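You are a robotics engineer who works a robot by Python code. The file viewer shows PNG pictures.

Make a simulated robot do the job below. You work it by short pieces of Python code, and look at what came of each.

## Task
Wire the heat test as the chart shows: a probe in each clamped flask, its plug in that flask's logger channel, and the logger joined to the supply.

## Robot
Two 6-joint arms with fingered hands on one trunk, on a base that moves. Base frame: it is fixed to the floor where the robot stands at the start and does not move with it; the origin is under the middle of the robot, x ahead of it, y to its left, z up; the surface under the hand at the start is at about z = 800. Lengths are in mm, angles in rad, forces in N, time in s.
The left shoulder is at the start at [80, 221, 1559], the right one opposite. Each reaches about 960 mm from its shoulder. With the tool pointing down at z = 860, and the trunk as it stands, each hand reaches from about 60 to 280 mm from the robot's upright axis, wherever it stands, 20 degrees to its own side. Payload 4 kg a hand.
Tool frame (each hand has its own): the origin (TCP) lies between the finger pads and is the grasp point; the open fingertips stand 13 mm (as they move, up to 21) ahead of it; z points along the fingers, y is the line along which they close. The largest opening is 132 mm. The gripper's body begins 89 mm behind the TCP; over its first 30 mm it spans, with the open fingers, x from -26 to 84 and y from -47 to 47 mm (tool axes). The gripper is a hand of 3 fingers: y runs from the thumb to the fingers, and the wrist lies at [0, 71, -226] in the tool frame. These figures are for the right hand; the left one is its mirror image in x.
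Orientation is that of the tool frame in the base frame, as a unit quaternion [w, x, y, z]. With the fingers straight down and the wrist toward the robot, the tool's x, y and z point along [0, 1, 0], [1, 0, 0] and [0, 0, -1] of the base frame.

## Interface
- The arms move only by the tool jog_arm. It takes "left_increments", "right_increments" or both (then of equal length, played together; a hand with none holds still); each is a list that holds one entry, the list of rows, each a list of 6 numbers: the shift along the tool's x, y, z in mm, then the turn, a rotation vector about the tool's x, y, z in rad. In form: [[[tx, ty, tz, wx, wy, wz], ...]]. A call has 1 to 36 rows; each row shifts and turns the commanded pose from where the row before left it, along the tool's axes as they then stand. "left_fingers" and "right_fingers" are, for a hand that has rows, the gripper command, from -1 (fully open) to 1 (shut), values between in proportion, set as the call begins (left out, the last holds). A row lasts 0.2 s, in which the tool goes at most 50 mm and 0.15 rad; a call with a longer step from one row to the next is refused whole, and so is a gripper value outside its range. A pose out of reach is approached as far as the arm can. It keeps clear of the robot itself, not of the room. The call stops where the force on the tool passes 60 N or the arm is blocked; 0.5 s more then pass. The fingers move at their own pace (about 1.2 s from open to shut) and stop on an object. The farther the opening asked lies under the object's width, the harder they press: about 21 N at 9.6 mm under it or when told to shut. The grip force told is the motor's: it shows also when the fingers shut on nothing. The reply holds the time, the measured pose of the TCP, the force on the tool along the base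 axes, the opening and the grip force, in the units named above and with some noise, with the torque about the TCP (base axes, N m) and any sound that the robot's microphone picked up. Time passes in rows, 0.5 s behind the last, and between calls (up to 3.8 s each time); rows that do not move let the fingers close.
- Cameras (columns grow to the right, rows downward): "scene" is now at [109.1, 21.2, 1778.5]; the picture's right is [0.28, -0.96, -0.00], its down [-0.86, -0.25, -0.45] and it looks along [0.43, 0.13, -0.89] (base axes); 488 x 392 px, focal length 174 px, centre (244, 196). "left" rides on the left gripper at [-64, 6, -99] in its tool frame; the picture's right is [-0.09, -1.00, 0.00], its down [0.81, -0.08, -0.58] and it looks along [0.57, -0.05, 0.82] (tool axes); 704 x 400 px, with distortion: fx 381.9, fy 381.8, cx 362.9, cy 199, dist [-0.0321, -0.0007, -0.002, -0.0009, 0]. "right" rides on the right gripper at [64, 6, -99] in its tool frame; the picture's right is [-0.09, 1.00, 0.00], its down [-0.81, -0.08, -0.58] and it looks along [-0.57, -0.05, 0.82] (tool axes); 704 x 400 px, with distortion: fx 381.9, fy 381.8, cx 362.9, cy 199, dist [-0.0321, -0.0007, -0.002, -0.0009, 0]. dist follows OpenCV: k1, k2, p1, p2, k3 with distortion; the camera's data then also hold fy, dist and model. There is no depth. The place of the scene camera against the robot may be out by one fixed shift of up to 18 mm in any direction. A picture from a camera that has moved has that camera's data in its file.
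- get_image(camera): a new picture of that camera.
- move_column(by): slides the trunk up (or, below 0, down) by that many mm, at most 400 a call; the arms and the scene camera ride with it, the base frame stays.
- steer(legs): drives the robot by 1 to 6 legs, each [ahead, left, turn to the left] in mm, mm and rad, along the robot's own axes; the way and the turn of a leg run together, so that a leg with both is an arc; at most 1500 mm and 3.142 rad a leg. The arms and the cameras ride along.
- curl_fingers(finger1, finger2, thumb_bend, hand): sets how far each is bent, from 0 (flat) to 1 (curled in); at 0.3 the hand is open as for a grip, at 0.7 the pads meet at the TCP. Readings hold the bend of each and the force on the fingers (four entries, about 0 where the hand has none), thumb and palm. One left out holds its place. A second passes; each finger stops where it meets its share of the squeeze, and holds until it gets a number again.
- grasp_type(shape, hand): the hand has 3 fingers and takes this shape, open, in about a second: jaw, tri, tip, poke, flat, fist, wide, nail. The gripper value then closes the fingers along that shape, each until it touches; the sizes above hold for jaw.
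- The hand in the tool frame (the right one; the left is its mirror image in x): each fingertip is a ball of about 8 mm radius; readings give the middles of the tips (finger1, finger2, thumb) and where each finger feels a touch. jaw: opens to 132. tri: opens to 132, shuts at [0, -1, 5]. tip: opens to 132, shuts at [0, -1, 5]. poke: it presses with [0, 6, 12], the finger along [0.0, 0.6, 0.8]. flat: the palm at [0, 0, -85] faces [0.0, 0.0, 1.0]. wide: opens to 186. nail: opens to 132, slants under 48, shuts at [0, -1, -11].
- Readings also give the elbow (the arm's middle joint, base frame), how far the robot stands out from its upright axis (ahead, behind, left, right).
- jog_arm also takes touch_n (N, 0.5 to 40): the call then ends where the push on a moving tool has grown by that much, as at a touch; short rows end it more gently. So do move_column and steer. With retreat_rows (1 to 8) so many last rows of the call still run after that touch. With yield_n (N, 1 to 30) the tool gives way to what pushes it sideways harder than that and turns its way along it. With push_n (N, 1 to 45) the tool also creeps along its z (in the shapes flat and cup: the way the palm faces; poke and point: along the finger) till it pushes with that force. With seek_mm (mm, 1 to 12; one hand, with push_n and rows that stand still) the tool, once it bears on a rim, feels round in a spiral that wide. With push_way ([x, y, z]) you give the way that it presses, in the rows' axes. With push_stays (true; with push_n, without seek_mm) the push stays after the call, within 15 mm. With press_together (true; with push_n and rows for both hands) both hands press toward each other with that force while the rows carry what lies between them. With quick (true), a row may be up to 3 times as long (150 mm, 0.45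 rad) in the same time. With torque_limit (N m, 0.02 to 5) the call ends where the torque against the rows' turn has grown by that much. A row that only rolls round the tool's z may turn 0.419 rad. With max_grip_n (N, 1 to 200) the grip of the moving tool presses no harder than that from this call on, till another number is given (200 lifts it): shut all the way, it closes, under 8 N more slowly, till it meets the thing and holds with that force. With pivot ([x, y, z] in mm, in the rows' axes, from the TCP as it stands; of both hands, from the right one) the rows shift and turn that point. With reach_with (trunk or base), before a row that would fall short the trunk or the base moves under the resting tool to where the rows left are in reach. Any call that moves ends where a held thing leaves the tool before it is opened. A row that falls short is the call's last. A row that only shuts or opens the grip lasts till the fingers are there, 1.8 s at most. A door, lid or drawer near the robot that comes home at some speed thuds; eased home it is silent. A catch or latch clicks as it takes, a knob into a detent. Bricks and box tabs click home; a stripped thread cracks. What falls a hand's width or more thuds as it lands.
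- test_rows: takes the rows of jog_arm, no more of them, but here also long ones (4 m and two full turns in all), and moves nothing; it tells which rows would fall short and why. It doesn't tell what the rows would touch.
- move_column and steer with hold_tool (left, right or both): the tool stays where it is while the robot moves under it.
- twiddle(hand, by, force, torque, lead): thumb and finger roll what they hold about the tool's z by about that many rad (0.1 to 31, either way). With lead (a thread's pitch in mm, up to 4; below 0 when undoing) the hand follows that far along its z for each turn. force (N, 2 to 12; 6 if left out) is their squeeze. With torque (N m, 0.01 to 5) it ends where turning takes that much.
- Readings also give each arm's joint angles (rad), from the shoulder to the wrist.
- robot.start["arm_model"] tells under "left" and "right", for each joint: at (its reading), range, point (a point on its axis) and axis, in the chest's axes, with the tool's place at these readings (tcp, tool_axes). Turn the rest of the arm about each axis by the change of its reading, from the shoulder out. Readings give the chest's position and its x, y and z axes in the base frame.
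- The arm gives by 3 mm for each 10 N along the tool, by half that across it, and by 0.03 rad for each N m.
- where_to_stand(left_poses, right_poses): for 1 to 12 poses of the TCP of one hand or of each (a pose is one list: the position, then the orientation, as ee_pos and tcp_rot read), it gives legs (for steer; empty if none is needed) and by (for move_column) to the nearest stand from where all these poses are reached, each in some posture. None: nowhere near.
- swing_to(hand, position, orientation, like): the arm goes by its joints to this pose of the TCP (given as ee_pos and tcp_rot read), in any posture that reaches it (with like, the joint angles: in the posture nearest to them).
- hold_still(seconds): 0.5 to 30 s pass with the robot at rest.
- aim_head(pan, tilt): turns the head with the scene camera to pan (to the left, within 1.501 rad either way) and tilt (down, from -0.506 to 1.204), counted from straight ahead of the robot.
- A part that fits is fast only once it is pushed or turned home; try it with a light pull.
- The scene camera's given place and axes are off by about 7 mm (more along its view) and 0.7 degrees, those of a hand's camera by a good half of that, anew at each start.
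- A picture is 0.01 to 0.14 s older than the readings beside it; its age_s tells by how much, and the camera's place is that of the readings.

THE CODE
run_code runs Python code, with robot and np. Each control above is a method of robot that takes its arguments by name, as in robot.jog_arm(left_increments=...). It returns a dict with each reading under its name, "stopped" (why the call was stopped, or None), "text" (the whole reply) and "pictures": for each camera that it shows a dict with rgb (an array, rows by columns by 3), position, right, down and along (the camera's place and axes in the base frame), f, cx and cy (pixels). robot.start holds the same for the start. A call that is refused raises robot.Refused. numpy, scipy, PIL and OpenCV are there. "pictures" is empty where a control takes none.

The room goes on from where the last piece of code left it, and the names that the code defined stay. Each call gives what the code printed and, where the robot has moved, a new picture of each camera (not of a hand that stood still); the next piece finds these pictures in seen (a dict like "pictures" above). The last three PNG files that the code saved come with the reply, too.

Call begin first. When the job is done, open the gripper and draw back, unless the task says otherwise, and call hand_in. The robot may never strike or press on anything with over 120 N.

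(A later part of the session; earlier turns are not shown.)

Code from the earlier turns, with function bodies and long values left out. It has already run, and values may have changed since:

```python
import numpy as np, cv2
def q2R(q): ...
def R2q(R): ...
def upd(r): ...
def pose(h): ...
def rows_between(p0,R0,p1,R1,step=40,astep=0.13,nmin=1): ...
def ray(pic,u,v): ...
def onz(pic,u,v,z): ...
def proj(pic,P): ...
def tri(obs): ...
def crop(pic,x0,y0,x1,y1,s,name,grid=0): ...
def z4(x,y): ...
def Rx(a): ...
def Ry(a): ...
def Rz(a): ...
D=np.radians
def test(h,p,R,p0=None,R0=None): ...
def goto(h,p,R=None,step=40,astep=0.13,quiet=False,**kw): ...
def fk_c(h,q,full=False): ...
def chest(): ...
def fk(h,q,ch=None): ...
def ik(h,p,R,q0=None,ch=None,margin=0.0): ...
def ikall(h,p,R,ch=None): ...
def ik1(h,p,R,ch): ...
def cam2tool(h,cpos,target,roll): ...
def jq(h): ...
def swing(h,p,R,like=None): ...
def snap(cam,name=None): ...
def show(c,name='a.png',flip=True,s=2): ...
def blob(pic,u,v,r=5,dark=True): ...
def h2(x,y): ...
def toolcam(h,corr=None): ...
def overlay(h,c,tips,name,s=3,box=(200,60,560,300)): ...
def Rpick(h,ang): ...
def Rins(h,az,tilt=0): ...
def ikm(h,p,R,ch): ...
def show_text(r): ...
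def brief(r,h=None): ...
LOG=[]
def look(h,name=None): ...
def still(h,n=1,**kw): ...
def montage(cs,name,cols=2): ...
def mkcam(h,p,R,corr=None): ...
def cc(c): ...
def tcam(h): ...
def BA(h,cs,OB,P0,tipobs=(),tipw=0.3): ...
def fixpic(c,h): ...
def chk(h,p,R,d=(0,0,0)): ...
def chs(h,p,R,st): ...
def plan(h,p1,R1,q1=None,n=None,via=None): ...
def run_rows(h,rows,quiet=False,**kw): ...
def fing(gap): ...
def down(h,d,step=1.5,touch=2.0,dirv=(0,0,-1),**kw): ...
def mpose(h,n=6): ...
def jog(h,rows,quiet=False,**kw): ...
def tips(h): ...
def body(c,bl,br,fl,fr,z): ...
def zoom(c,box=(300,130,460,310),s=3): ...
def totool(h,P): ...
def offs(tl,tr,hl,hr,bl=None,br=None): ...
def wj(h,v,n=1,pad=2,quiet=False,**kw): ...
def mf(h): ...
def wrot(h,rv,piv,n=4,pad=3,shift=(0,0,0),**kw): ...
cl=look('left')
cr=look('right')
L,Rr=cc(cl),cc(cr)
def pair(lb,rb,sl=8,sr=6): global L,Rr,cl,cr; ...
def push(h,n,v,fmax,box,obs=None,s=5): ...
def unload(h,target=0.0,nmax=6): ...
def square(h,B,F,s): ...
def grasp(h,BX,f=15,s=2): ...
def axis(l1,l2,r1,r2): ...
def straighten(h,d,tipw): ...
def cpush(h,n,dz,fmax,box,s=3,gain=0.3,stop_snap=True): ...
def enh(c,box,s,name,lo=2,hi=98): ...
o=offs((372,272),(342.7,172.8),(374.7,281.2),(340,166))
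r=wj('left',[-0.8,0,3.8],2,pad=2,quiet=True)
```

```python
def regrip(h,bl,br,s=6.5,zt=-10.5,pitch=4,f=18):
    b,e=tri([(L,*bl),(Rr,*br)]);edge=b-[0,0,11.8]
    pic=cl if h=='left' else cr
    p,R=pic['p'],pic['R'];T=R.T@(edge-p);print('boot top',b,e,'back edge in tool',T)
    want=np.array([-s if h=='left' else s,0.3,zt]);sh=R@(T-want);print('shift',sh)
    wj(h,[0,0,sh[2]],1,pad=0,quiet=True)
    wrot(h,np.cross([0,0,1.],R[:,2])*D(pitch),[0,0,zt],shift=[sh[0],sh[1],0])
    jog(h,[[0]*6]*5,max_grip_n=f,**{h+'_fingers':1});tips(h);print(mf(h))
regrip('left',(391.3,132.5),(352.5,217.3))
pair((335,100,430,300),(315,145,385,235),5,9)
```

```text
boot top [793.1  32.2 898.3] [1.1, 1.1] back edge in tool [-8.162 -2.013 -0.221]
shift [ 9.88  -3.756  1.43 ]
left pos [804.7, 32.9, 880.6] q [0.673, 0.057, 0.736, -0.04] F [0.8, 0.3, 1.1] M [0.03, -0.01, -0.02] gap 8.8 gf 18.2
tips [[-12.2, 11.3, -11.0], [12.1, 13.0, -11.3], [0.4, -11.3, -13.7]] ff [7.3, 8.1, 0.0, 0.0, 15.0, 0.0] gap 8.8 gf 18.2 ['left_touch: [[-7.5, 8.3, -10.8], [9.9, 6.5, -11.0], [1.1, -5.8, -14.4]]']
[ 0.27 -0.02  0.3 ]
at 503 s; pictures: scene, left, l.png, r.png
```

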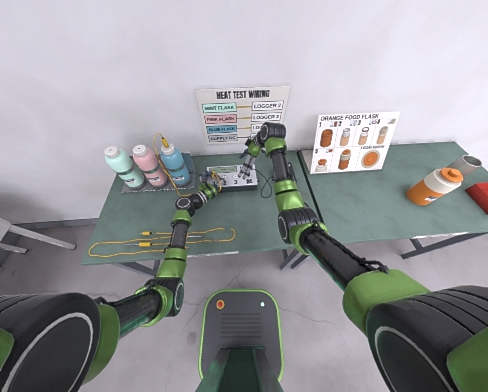

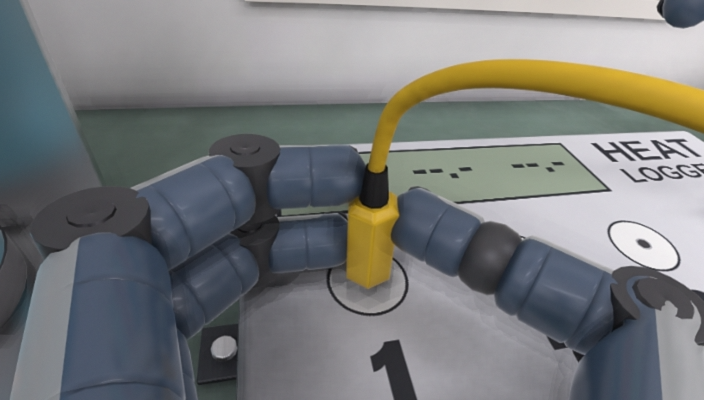

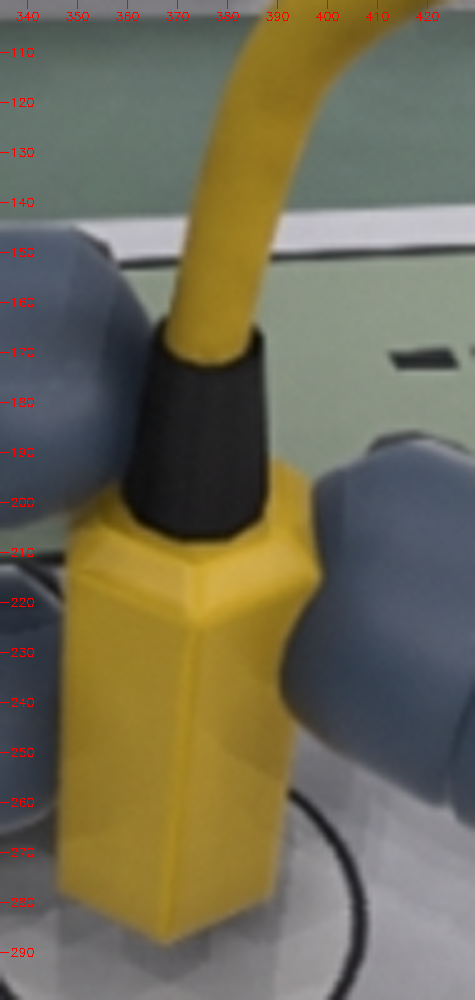

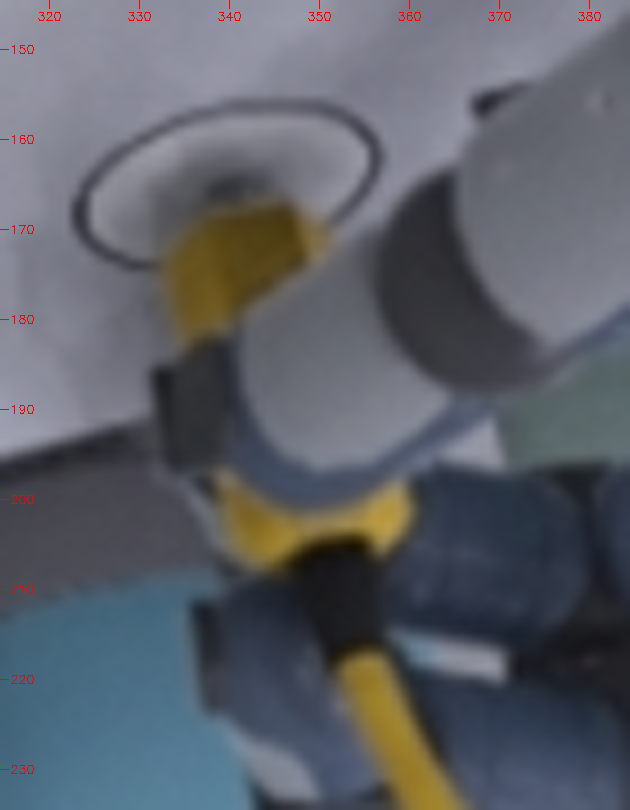

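```python
cpush('left',12,1.5,17,(320,150,370,225),s=4)
```

```text
[804.5, 32.7, 880.4] [2.23 1.06 4.66] [0.06, 0.02, -0.02] [9.0, 9.1, 0.1, 0.0, 15.2, 0.0] None
[805.2, 33.7, 879.9] [1.11 0.63 6.83] [0.05, 0.05, 0.02] [8.9, 8.6, 0.0, 0.0, 15.3, 0.1] None
[805.1, 34.1, 879.9] [ 0.3   0.61 10.61] [0.09, 0.1, -0.01] [9.6, 8.6, 0.1, 0.1, 15.3, 0.0] None
[804.8, 34.4, 879.6] [ 0.65  0.66 11.11] [0.07, 0.08, 0.01] [9.3, 7.8, 0.1, 0.0, 14.1, 0.1] None
[805.1, 33.8, 877.8] [0.52 0.54 8.26] [0.05, 0.08, 0.0] [8.7, 7.9, 0.1, 0.1, 13.9, 0.0] None
heard: snap
tips [[-12.2, 11.3, -11.0], [11.4, 12.3, -12.1], [-0.5, -12.2, -12.5]] ff [8.7, 7.9, 0.1, 0.1, 13.9, 0.0] gap 7.9 gf 18.0 ['left_touch: [[-8.2, 8.2, -10.6], [10.6, 7.0, -10.4], [0.0, -5.7, -13.2]]']
at 509 s; pictures: scene, left, a.png
```

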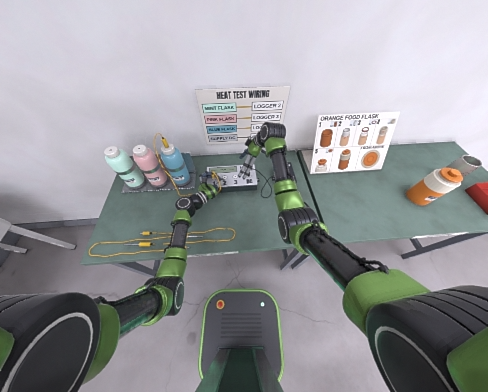

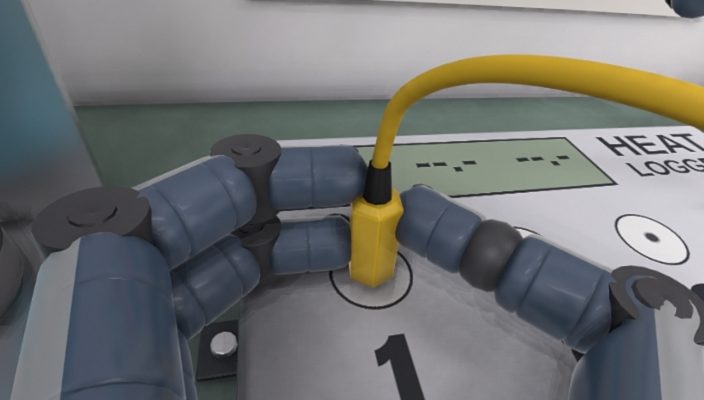

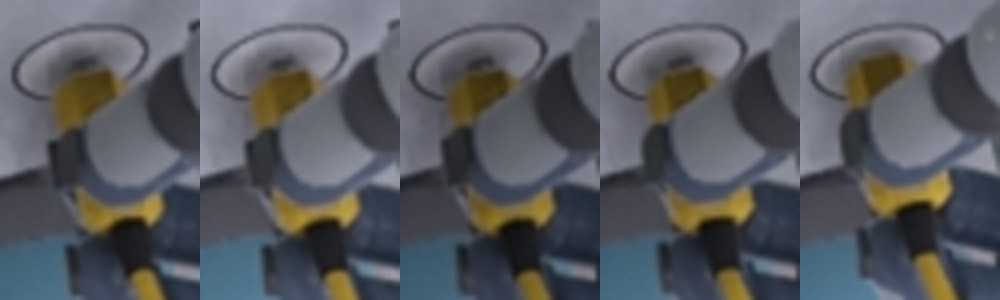

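```python
cpush('left',5,1.3,15,(320,150,370,225),s=4)
unload('left',-2.0);unload('left',0)
jog('left',[[0]*6]*2,left_fingers=fing(23),max_grip_n=200)
p,R=pose('left');wj('left',-R[:,2]*32+[0,0,6],5)
pair((335,100,430,300),(315,145,385,235),5,9)
```

```text
[805.1, 33.7, 876.1] [-0.35  0.09 10.21] [0.07, 0.15, 0.02] [9.2, 7.9, 0.0, 0.1, 14.6, 0.0] None
[805.3, 33.7, 876.0] [-0.37  0.26 11.41] [0.06, 0.1, -0.01] [9.5, 8.2, 0.0, 0.0, 15.0, 0.1] None
[805.1, 33.6, 875.8] [ 0.02  0.46 14.24] [0.14, 0.16, 0.01] [10.6, 7.9, 0.0, 0.0, 15.2, 0.1] None
[805.2, 33.6, 875.7] [-0.97 -0.12 14.88] [0.06, 0.17, 0.01] [11.0, 8.3, 0.0, 0.0, 15.9, 0.1] None
[805.9, 33.3, 874.9] [-1.71 -0.18 18.49] [0.11, 0.2, 0.07] [13.0, 8.9, 0.0, 0.0, 18.4, 0.0] None
tips [[-12.3, 12.3, -10.7], [11.4, 12.3, -12.1], [0.3, -11.4, -13.3]] ff [13.0, 8.9, 0.0, 0.0, 18.4, 0.0] gap 9.1 gf 18.7 ['left_touch: [[-8.0, 7.5, -11.2], [11.2, 7.3, -11.2], [-0.2, -5.7, -13.8]]']
[805.7, 33.0, 875.9] [ 0.16 -0.44 10.36]
[805.1, 34.0, 876.7] [ 0.31 -0.49  1.77]
[804.2, 33.8, 877.6] [ 0.52 -1.14 -1.23]
[805.1, 34.2, 880.0] [-0.31 -1.4  -4.41]
[804.7, 33.8, 879.6] [1.05 0.29 0.14]
left pos [805.4, 32.8, 877.3] q [0.673, 0.056, 0.736, -0.041] F [0.1, 0.0, 0.3] M [0.01, -0.01, -0.02] gap 23.4 gf 0.0
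left pos [772.3, 36.4, 885.3] q [0.673, 0.056, 0.736, -0.041] F [0.7, 0.9, 0.2] M [0.0, -0.05, 0.04] gap 23.4 gf 0.0
at 524 s; pictures: scene, left, a.png, l.png, r.png
```

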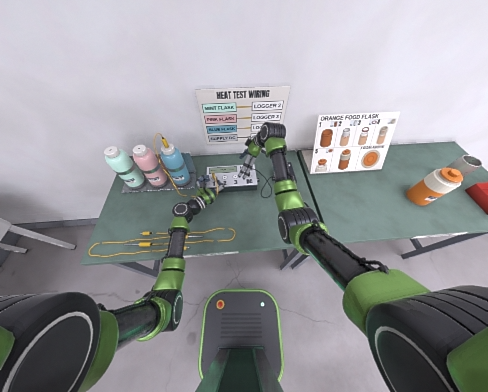

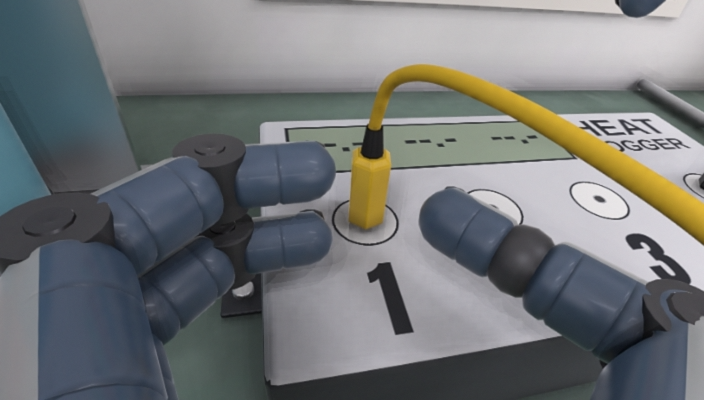

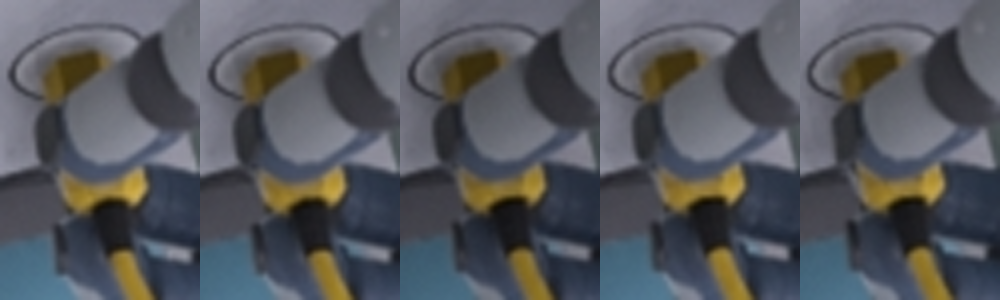

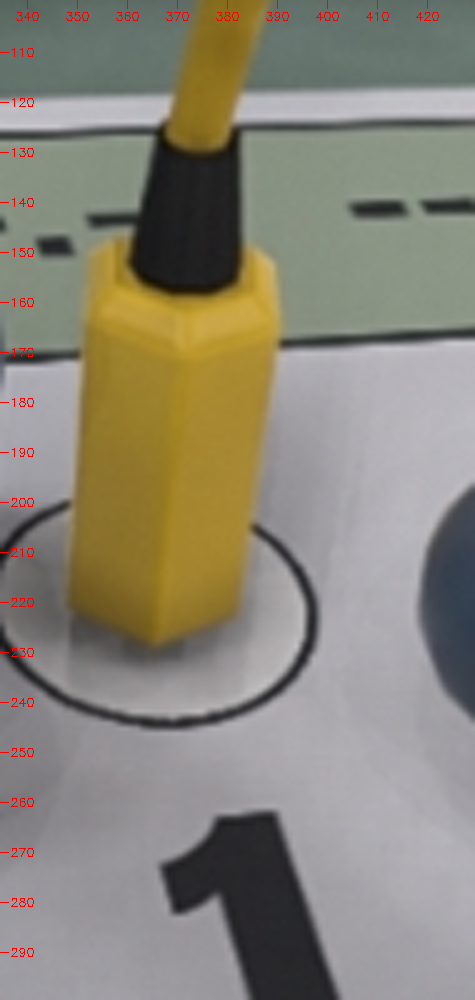

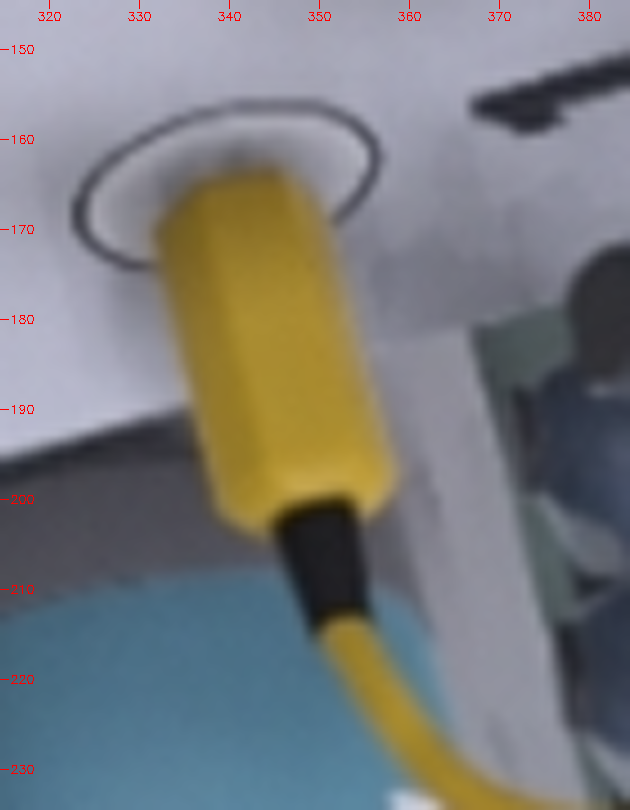

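```python
rs=[c for c in LOG if c['hand']=='right'][-12:]
def prof(c):
    im=c['rgb'].astype(float);y=(im[...,0]+im[...,1])/2-im[...,2]
    out=[]
    col=y[195:225,350:354].mean(1);t=(col.max()+col.min())/2
    cr_=[195+i+(t-col[i])/(col[i+1]-col[i]) for i in range(len(col)-1) if (col[i]-t)*(col[i+1]-t)<0]
    col=y[158:175,341:345].mean(1);t=(col.max()+col.min())/2
    cb=[158+i+(t-col[i])/(col[i+1]-col[i]) for i in range(len(col)-1) if (col[i]-t)*(col[i+1]-t)<0]
    return np.round(cr_,2),np.round(cb,2)
for c in rs: print(prof(c))
```

```text
(array([201.2 , 205.58, 218.82, 219.15]), array([167.45]))
(array([200.96, 205.37]), array([167.35]))
(array([200.67, 205.38, 217.33, 222.18]), array([167.33]))
(array([199.87, 205.25, 217.15]), array([167.1]))
(array([199.07, 204.65, 216.93]), array([166.65]))
(array([195.24, 200.53, 213.19, 221.23]), array([162.92, 170.13]))
(array([200.02, 212.99, 222.97]), array([162.36, 168.58]))
(array([200.1 , 213.31, 223.77]), array([162.42, 168.17]))
(array([199.68, 212.77, 223.31]), array([162.07, 167.76]))
(array([199.55, 212.8 , 223.74]), array([162.04, 167.4 ]))
(array([199.62, 212.89, 223.54]), array([162.02, 167.39]))
(array([200.73, 213.45, 217.34]), array([163.95]))
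at 524 s; pictures: none, as the robot has not moved
```

```python
regrip('left',(374.5,126.5),(352.7,213.8),pitch=0,zt=-10)
cpush('left',8,1.5,14,(320,150,370,225),s=4)
unload('left',2.0)
jog('left',[[0]*6]*2,left_fingers=fing(23),max_grip_n=200)
wj('left',[0,0,2],1,quiet=True)
p,R=pose('left');wj('left',-R[:,2]*32+[0,0,4],5)
pair((335,100,430,300),(315,145,385,235),5,9)
for c in [c for c in LOG if c['hand']=='right'][-8:]: print(prof(c))
```

```text
boot top [792.7  32.9 896. ] [1.5, 1.5] back edge in tool [-0.661  1.395 21.357]
shift [30.577 -3.142 -8.588]
left pos [803.9, 34.4, 877.3] q [0.674, 0.057, 0.735, -0.041] F [0.4, -1.4, -0.1] M [0.01, -0.02, 0.02] gap 8.2 gf 18.2
tips [[-12.6, 11.2, -11.9], [12.1, 11.8, -11.0], [0.0, -11.9, -12.9]] ff [6.6, 7.8, 0.0, 0.1, 16.0, 0.1] gap 8.2 gf 18.2 ['left_touch: [[-8.6, 7.3, -11.2], [11.0, 6.0, -10.9], [0.4, -6.5, -13.7]]']
[ 0.44 -0.69  0.21]
[803.7, 34.3, 876.6] [-0.04 -1.36  2.57] [0.0, 0.04, 0.02] [7.3, 7.7, 0.1, 0.0, 16.1, 0.0] None
[804.0, 34.4, 876.5] [-0.03 -0.67  4.84] [0.04, 0.04, 0.0] [7.9, 8.2, 0.0, 0.1, 16.4, 0.0] None
[804.6, 35.0, 874.5] [0.81 0.45 8.35] [0.1, 0.09, 0.01] [8.9, 9.4, 0.0, 0.1, 16.3, 0.0] None
[805.0, 35.2, 874.0] [0.24 0.07 8.9 ] [0.02, 0.09, 0.03] [8.8, 8.8, 0.1, 0.1, 16.9, 0.1] None
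[804.4, 33.7, 875.8] [-0.71  0.53 10.9 ] [0.1, 0.11, -0.03] [9.4, 9.3, 0.1, 0.0, 16.5, 0.1] None
[804.1, 33.9, 875.7] [-0.24  0.03 12.97] [0.09, 0.15, -0.01] [9.6, 8.8, 0.1, 0.0, 17.0, 0.0] None
[804.0, 33.9, 875.5] [ 0.19 -0.46 14.83] [0.05, 0.15, 0.01] [9.8, 8.6, 0.0, 0.0, 17.1, 0.0] None
tips [[-12.1, 11.3, -12.1], [11.8, 11.0, -12.3], [-0.7, -13.1, -12.8]] ff [9.8, 8.6, 0.0, 0.0, 17.1, 0.0] gap 8.5 gf 17.8 ['left_touch: [[-9.3, 6.8, -11.5], [11.1, 6.0, -12.2], [-0.3, -5.9, -12.6]]']
[804.9, 33.6, 874.6] [0.93 0.54 8.06]
[805.0, 33.7, 875.0] [ 0.08 -0.96  2.01]
left pos [804.9, 33.9, 874.8] q [0.673, 0.057, 0.736, -0.042] F [0.8, 0.0, -0.5] M [0.03, 0.0, 0.01] gap 22.6 gf 0.1
left pos [772.5, 36.9, 884.6] q [0.673, 0.056, 0.737, -0.041] F [0.5, 0.1, 0.5] M [0.01, 0.02, -0.01] gap 22.6 gf 0.2
(array([196.55, 201.77, 214.14, 218.38]), array([163.84, 172.97]))
(array([196.38, 201.56, 214.  , 218.97]), array([163.68, 172.24]))
(array([195.01, 200.45, 212.81, 219.26]), array([162.91, 170.54]))
(array([200.18, 212.49, 220.74]), array([162.53, 169.74]))
(array([199.55, 211.91, 221.6 ]), array([161.95, 168.17]))
(array([199.49, 211.87, 220.38]), array([162.  , 168.18]))
(array([199.37, 211.63, 220.17]), array([161.9 , 167.79]))
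(array([199.32, 211.17, 217.49]), array([162.65]))
at 542 s; pictures: scene, a.png, l.png, r.png
```

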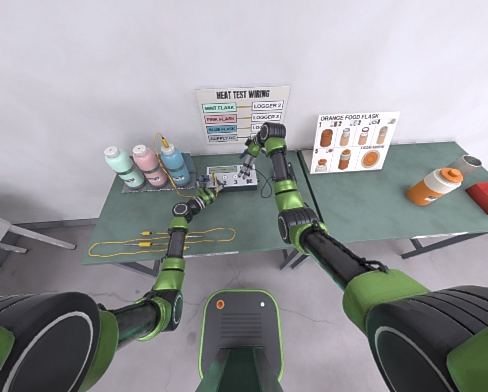

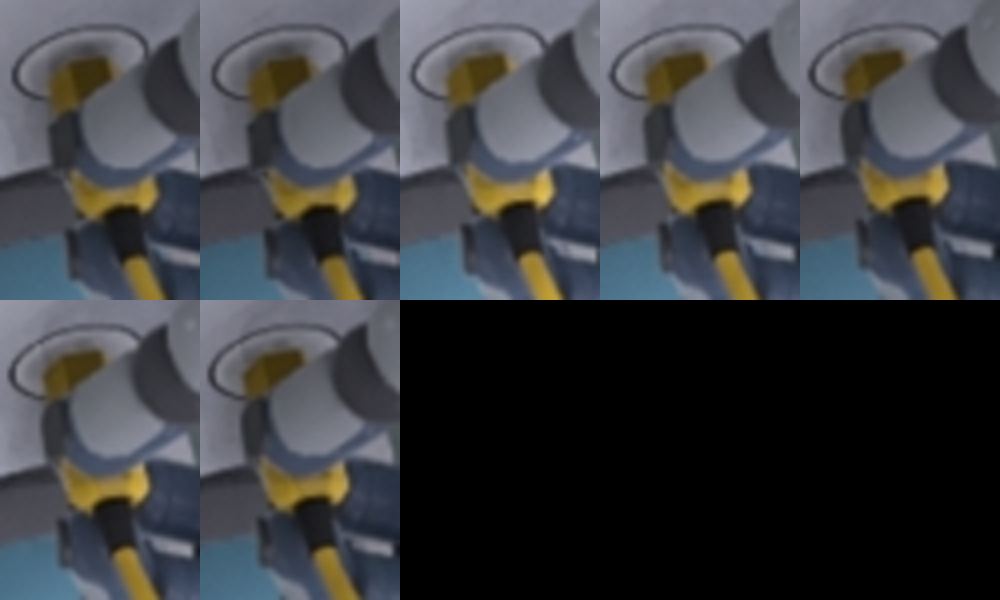

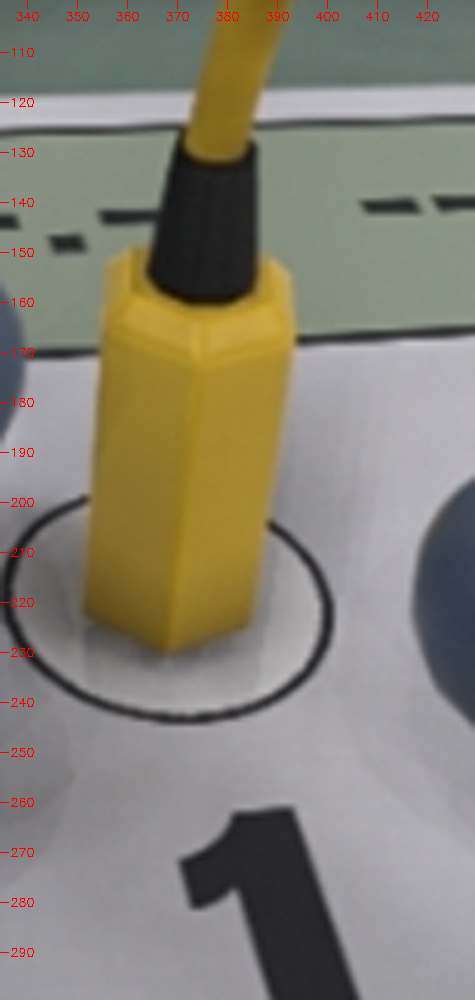

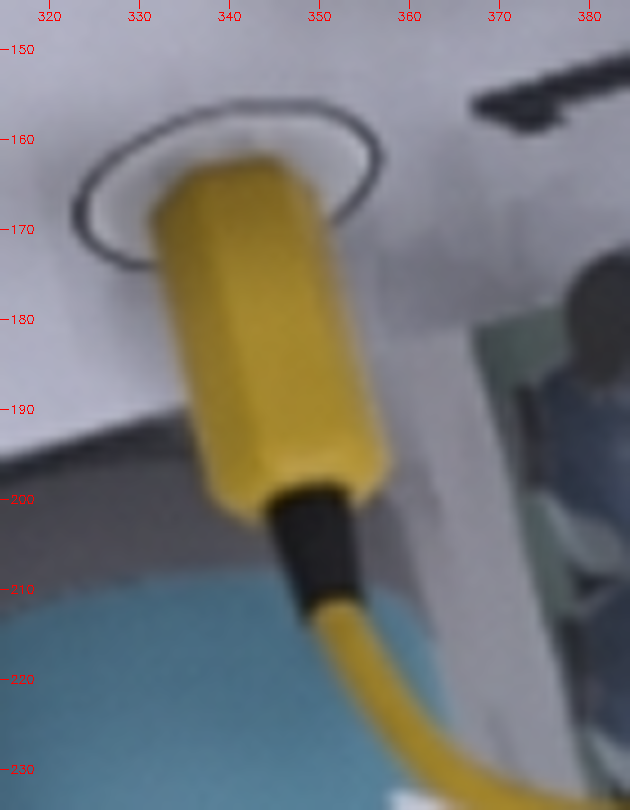

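```python
wj('left',[-15,0,3],2,pad=0,left_fingers=fing(4),quiet=True)
wj('left',[-60,25,8],8,touch_n=2.5);c1=look('left');c2=look('right')
sc=snap('scene');crop(sc,130,120,290,250,6,'b.png')
montage([c1,c2['rgb'][::-1,::-1]],'a.png')
```

```text
left pos [696.4, 62.3, 896.2] q [0.673, 0.056, 0.736, -0.042] F [0.1, 0.3, -1.3] M [-0.01, 0.05, 0.02] gap 3.6 gf 0.1
at 546 s; pictures: scene, left, b.png, a.png
```

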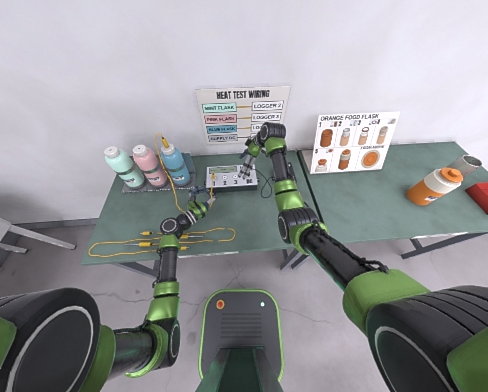

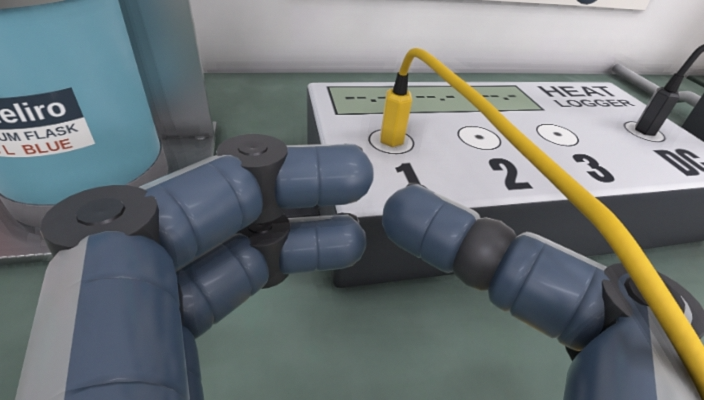

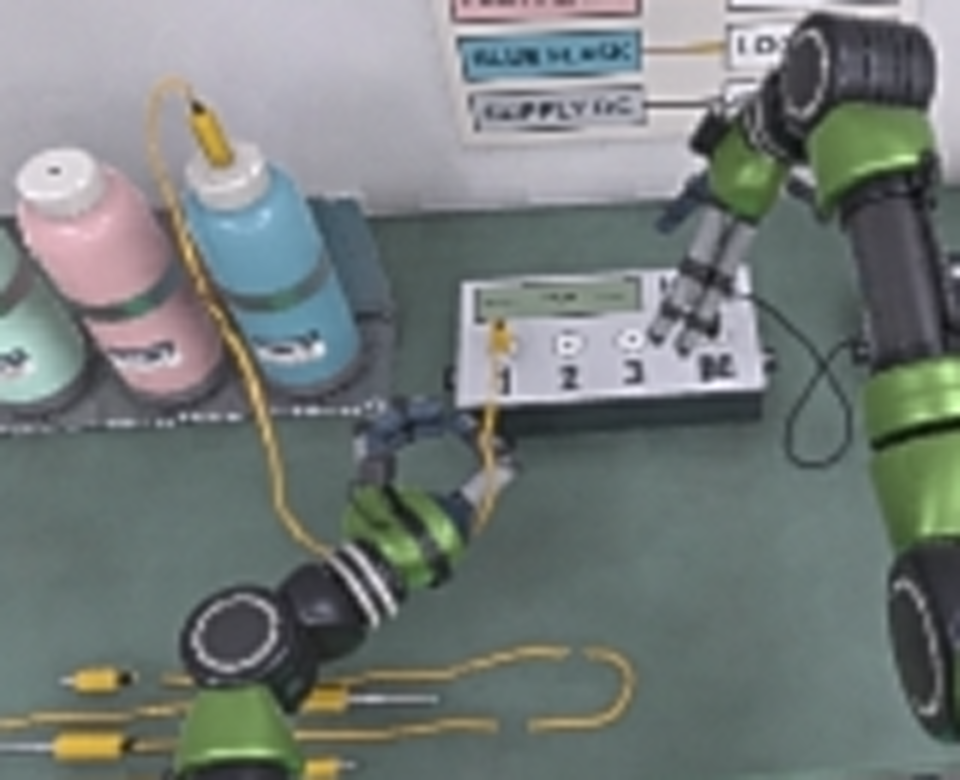

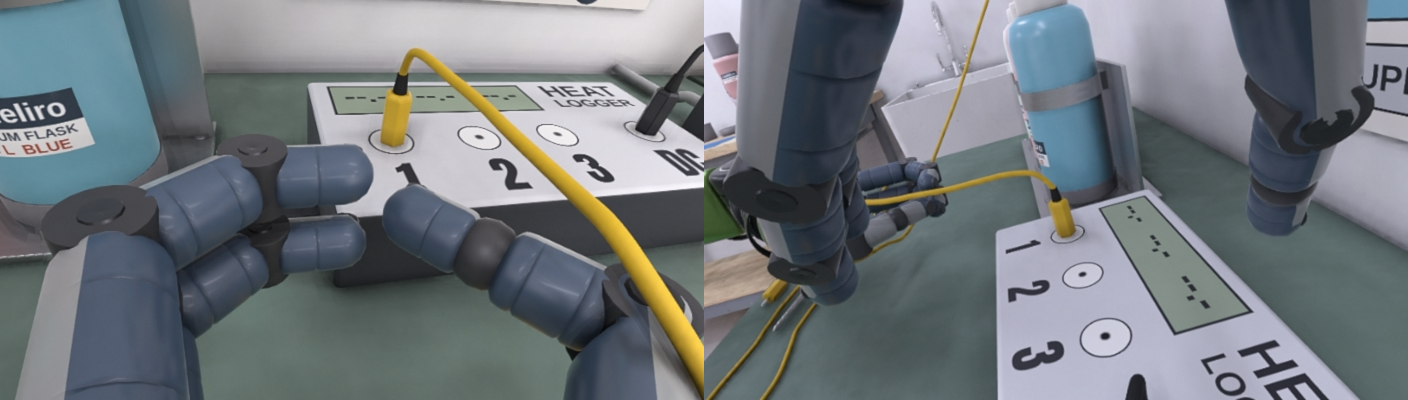

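```python
p,R=pose('left')
r=wrot('left',R[:,2]*D(35),[0,0,0],n=10,shift=[-15,50,15]);brief(r,'left');c1=look('left');c2=look('right')
sc=snap('scene');crop(sc,130,120,290,250,6,'b.png')
montage([c1,c2['rgb'][::-1,::-1]],'a.png')
```

```text
left pos [682.5, 107.2, 922.3] q [0.655, 0.275, 0.685, 0.162] F [0.5, 0.5, 0.8] M [-0.01, 0.0, -0.01] gap 4.1 gf 0.0
at 549 s; pictures: scene, left, b.png, a.png
```

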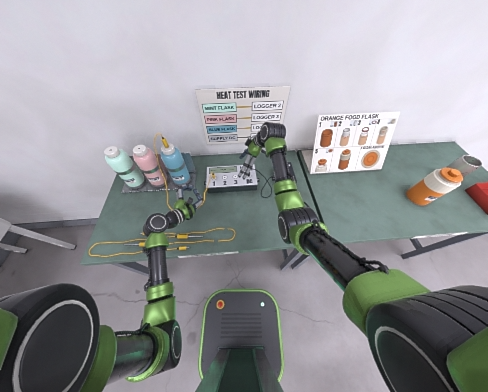

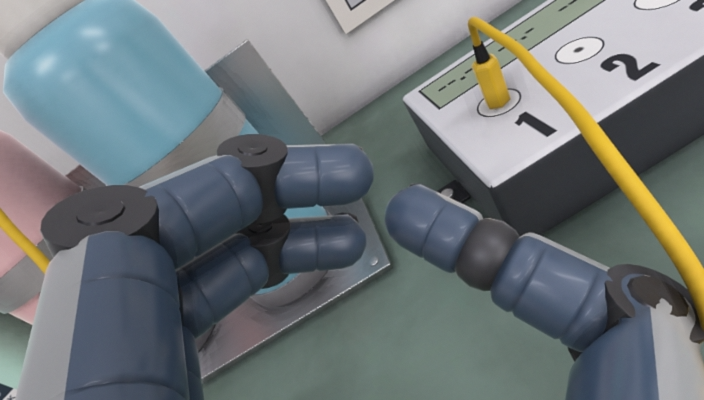

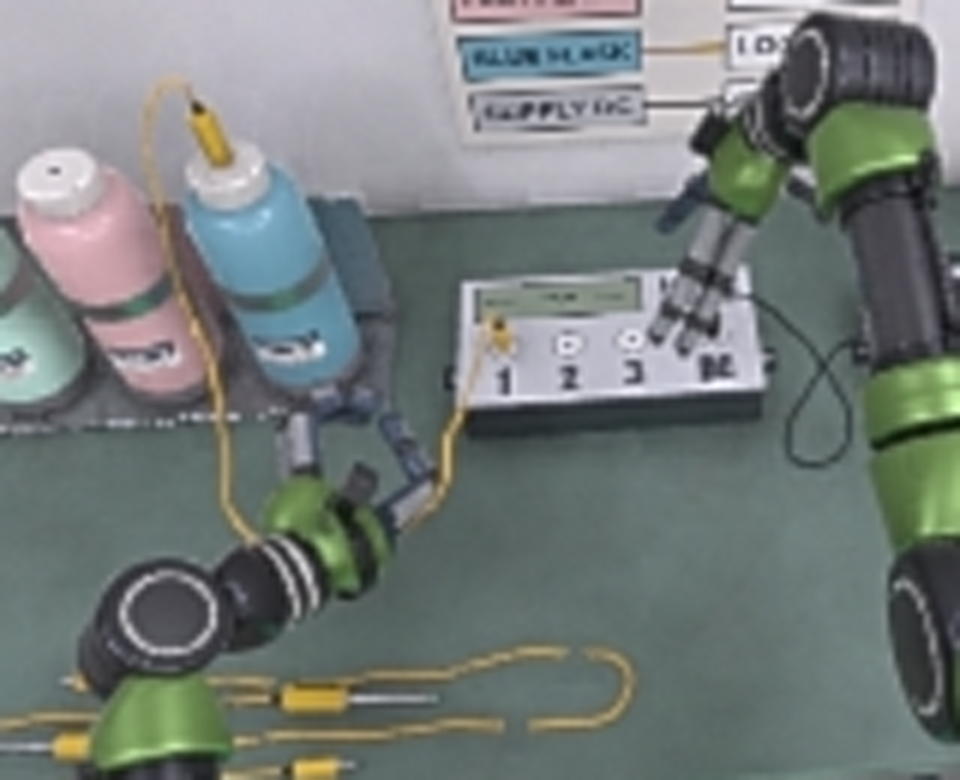

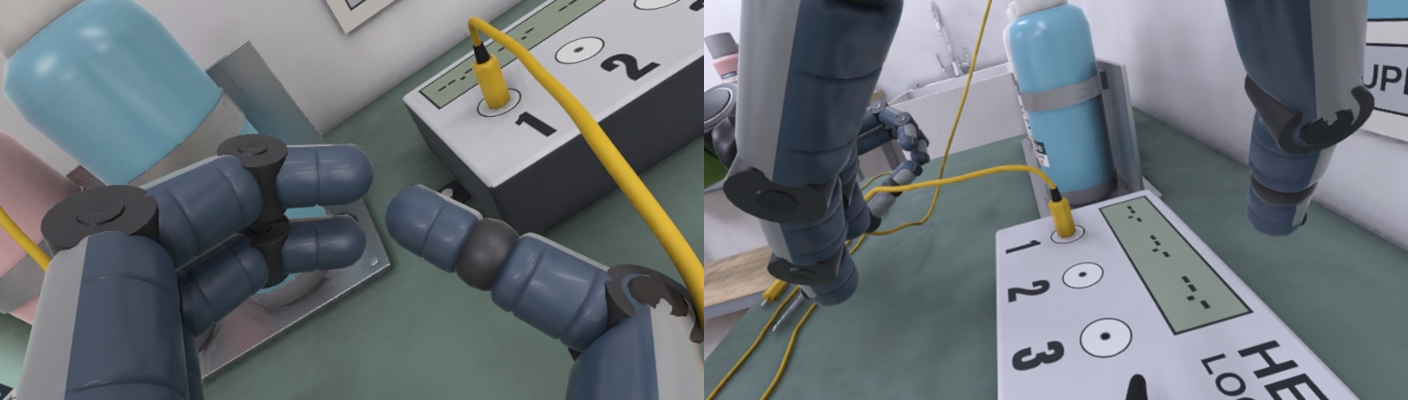

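```python
p,R=pose('left')
r=wrot('left',R[:,2]*D(50),[0,0,0],n=12,shift=[0,0,0]);brief(r,'left')
wj('left',[0,0,35],5,touch_n=2.5);c1=look('left');c2=look('right')
sc=snap('scene');crop(sc,130,120,290,250,6,'b.png')
montage([c1,c2['rgb'][::-1,::-1]],'a.png')
```

```text
left pos [682.7, 109.3, 922.6] q [0.525, 0.537, 0.505, 0.426] F [-0.6, -1.2, 0.4] M [0.0, 0.0, 0.02] gap 4.4 gf 0.1
left pos [682.5, 107.1, 958.3] q [0.525, 0.538, 0.505, 0.424] F [0.3, 0.2, 0.6] M [-0.02, -0.04, -0.05] gap 4.4 gf 0.0
at 554 s; pictures: scene, left, b.png, a.png
```

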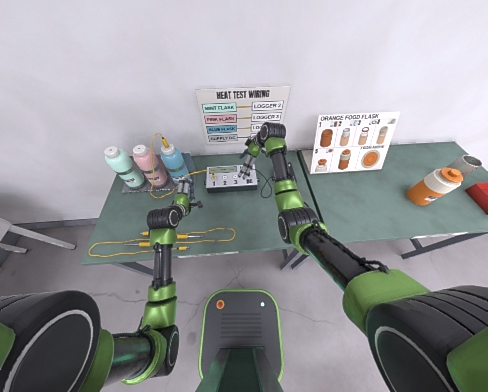

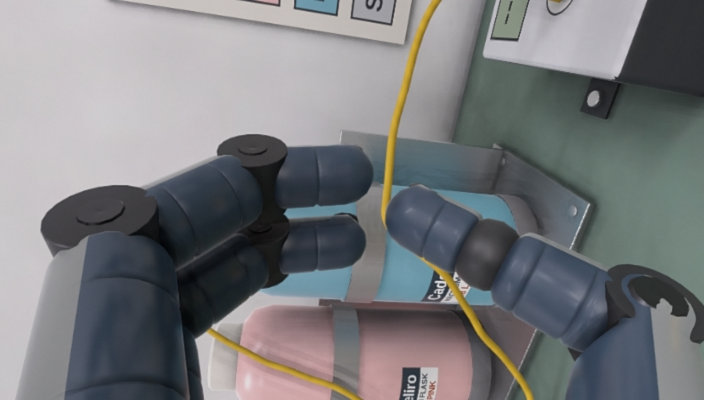

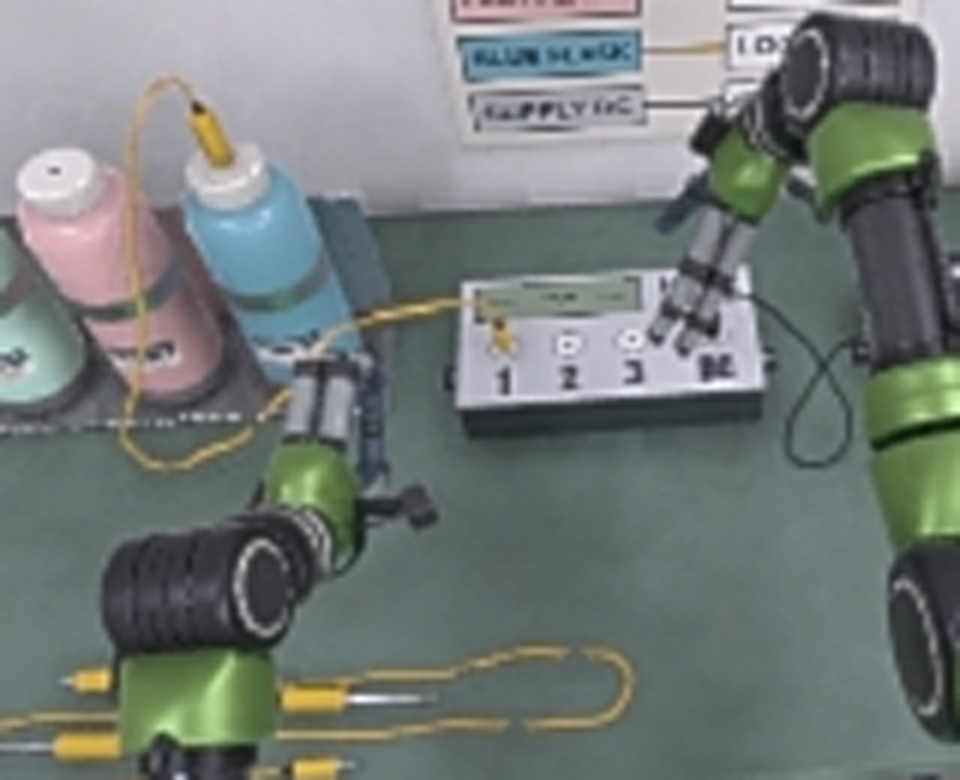

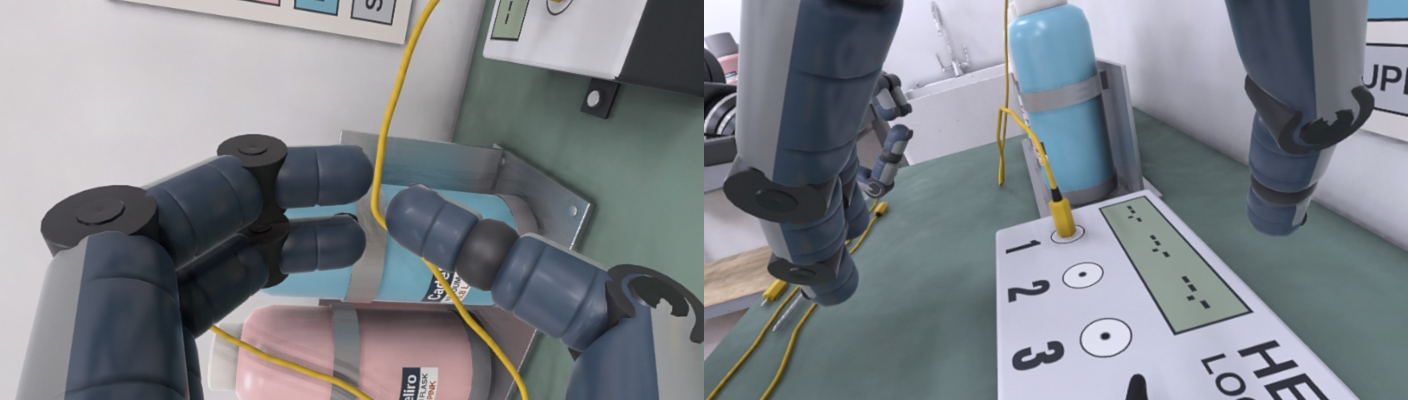

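```python
wj('left',[-60,0,30],3,pad=0,quiet=True)
rows,path,w=plan('left',[560,150,960],Rpick('left',D(-60)),[0.0,0.1,2.2,-0.3,-1.7,-2.7],via=[0,0,30]);print(len(rows),w,path[-1][2])
if w<2: run_rows('left',rows,left_fingers=-1)
goto('right',[720,-200,1010],None)
rows,path,w=plan('right',[600,-380,1000],Ry(D(-20))@Rpick('right',D(60)),[0,0.2,2.2,-0.3,-1.5,-2.6]);print(len(rows),w,path[-1][2])
if w<2: run_rows('right',rows)
for st in [(20,60,1340),(20,150,1340),(60,150,1340),(20,150,1400)]:
    print(st,[chs('left',[492,165,z],Rpick('left',D(-92)),st) for z in (798,900)],chs('left',[808,453,1150],Rins('left',D(0)),st))
```

```text
28 0.007112009815790571 [-0.01   0.057  0.     2.307 -0.34  -1.733 -2.77 ]
left pos [560.3, 149.9, 960.5] q [-0.002, 0.864, -0.503, -0.001] F [0.3, 0.1, -0.1] M [0.01, 0.03, -0.03] gap 131.4 gf 0.0
[-0.014  0.049  0.     2.327 -0.342 -1.737 -2.777]
right pos [720.0, -200.0, 1010.4] q [0.114, -0.672, 0.687, 0.25] F [-0.5, 0.0, -0.7] M [0.0, 0.0, 0.01] gap 131.7 gf 0.1
7 0.002334201462279153 [ 0.07  -0.001  0.     2.402 -0.268 -1.417 -2.726]
right pos [599.5, -380.5, 999.7] q [0.151, -0.492, 0.853, -0.085] F [-0.4, -0.2, -0.5] M [0.0, -0.02, 0.0] gap 131.7 gf 0.0
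[ 0.072 -0.014  0.     2.421 -0.265 -1.421 -2.724]
(20, 60, 1340) [[[-0.33, -0.08, 1.94, -0.2, -1.19, -2.83]], [[-0.33, 0.01, 2.15, -0.19, -1.49, -2.89]]] [[0.46, 0.52, 1.5, 1.38, -1.2, 0.49]]
(20, 150, 1340) [[[-0.56, 0.02, 1.83, -0.34, -1.24, -2.61]], [[-0.56, 0.1, 2.04, -0.32, -1.52, -2.71]]] [[0.3, 0.44, 1.64, 1.27, -1.08, 0.58]]
(60, 150, 1340) [[[-0.62, -0.07, 1.92, -0.38, -1.27, -2.55]], [[-0.62, 0.02, 2.14, -0.36, -1.55, -2.67]]] [[0.33, 0.34, 1.78, 1.26, -1.12, 0.63]]
(20, 150, 1400) [[[-0.56, 0.01, 1.67, -0.37, -1.08, -2.54]], [[-0.56, 0.04, 1.92, -0.33, -1.35, -2.65]]] [[0.3, 0.39, 1.53, 1.35, -1.04, 0.41]]
at 566 s; pictures: scene, right, left
```

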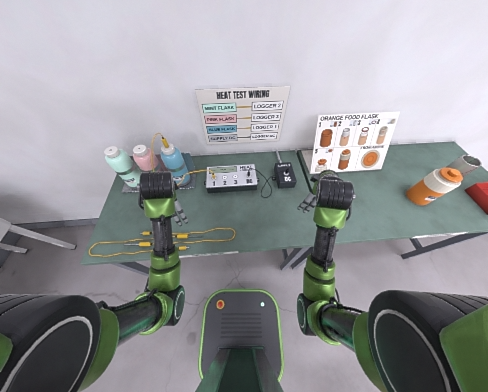

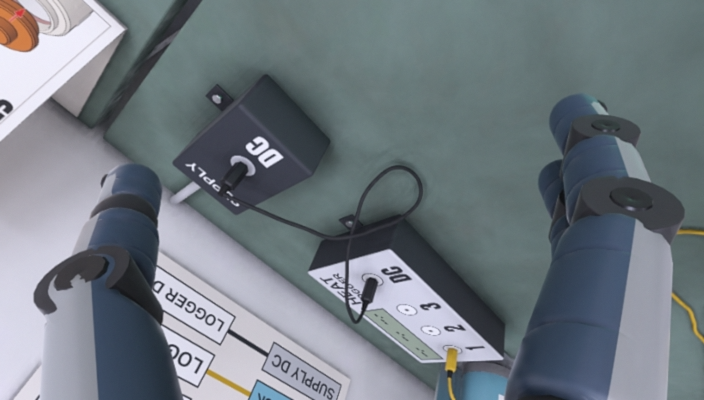

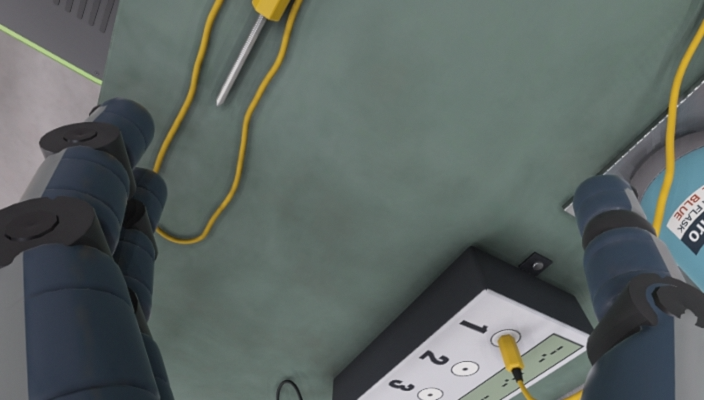

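```python
r=upd(robot.steer(legs=[[-55,0,0],[0,250,0]]));print(r['robot x, y, heading'],r['stopped'],r['chest position'])
goto('left',[492,260,930],Rpick('left',D(-90)));still('left',2);print(jq('left'))
c=look('left','B1');show(c,'a.png',False)
```

```text
[43.5, 149.0, -0.009] None [43.5, 151.2, 1339.3]
left pos [492.9, 260.4, 929.6] q [0.0, 0.707, -0.707, -0.001] F [-0.3, 0.6, 0.4] M [0.0, 0.03, 0.06] gap 131.4 gf 0.1
[-0.342 -0.014  0.     2.292 -0.22  -1.607 -2.88 ]
at 571 s; pictures: scene, right, left, a.png
```

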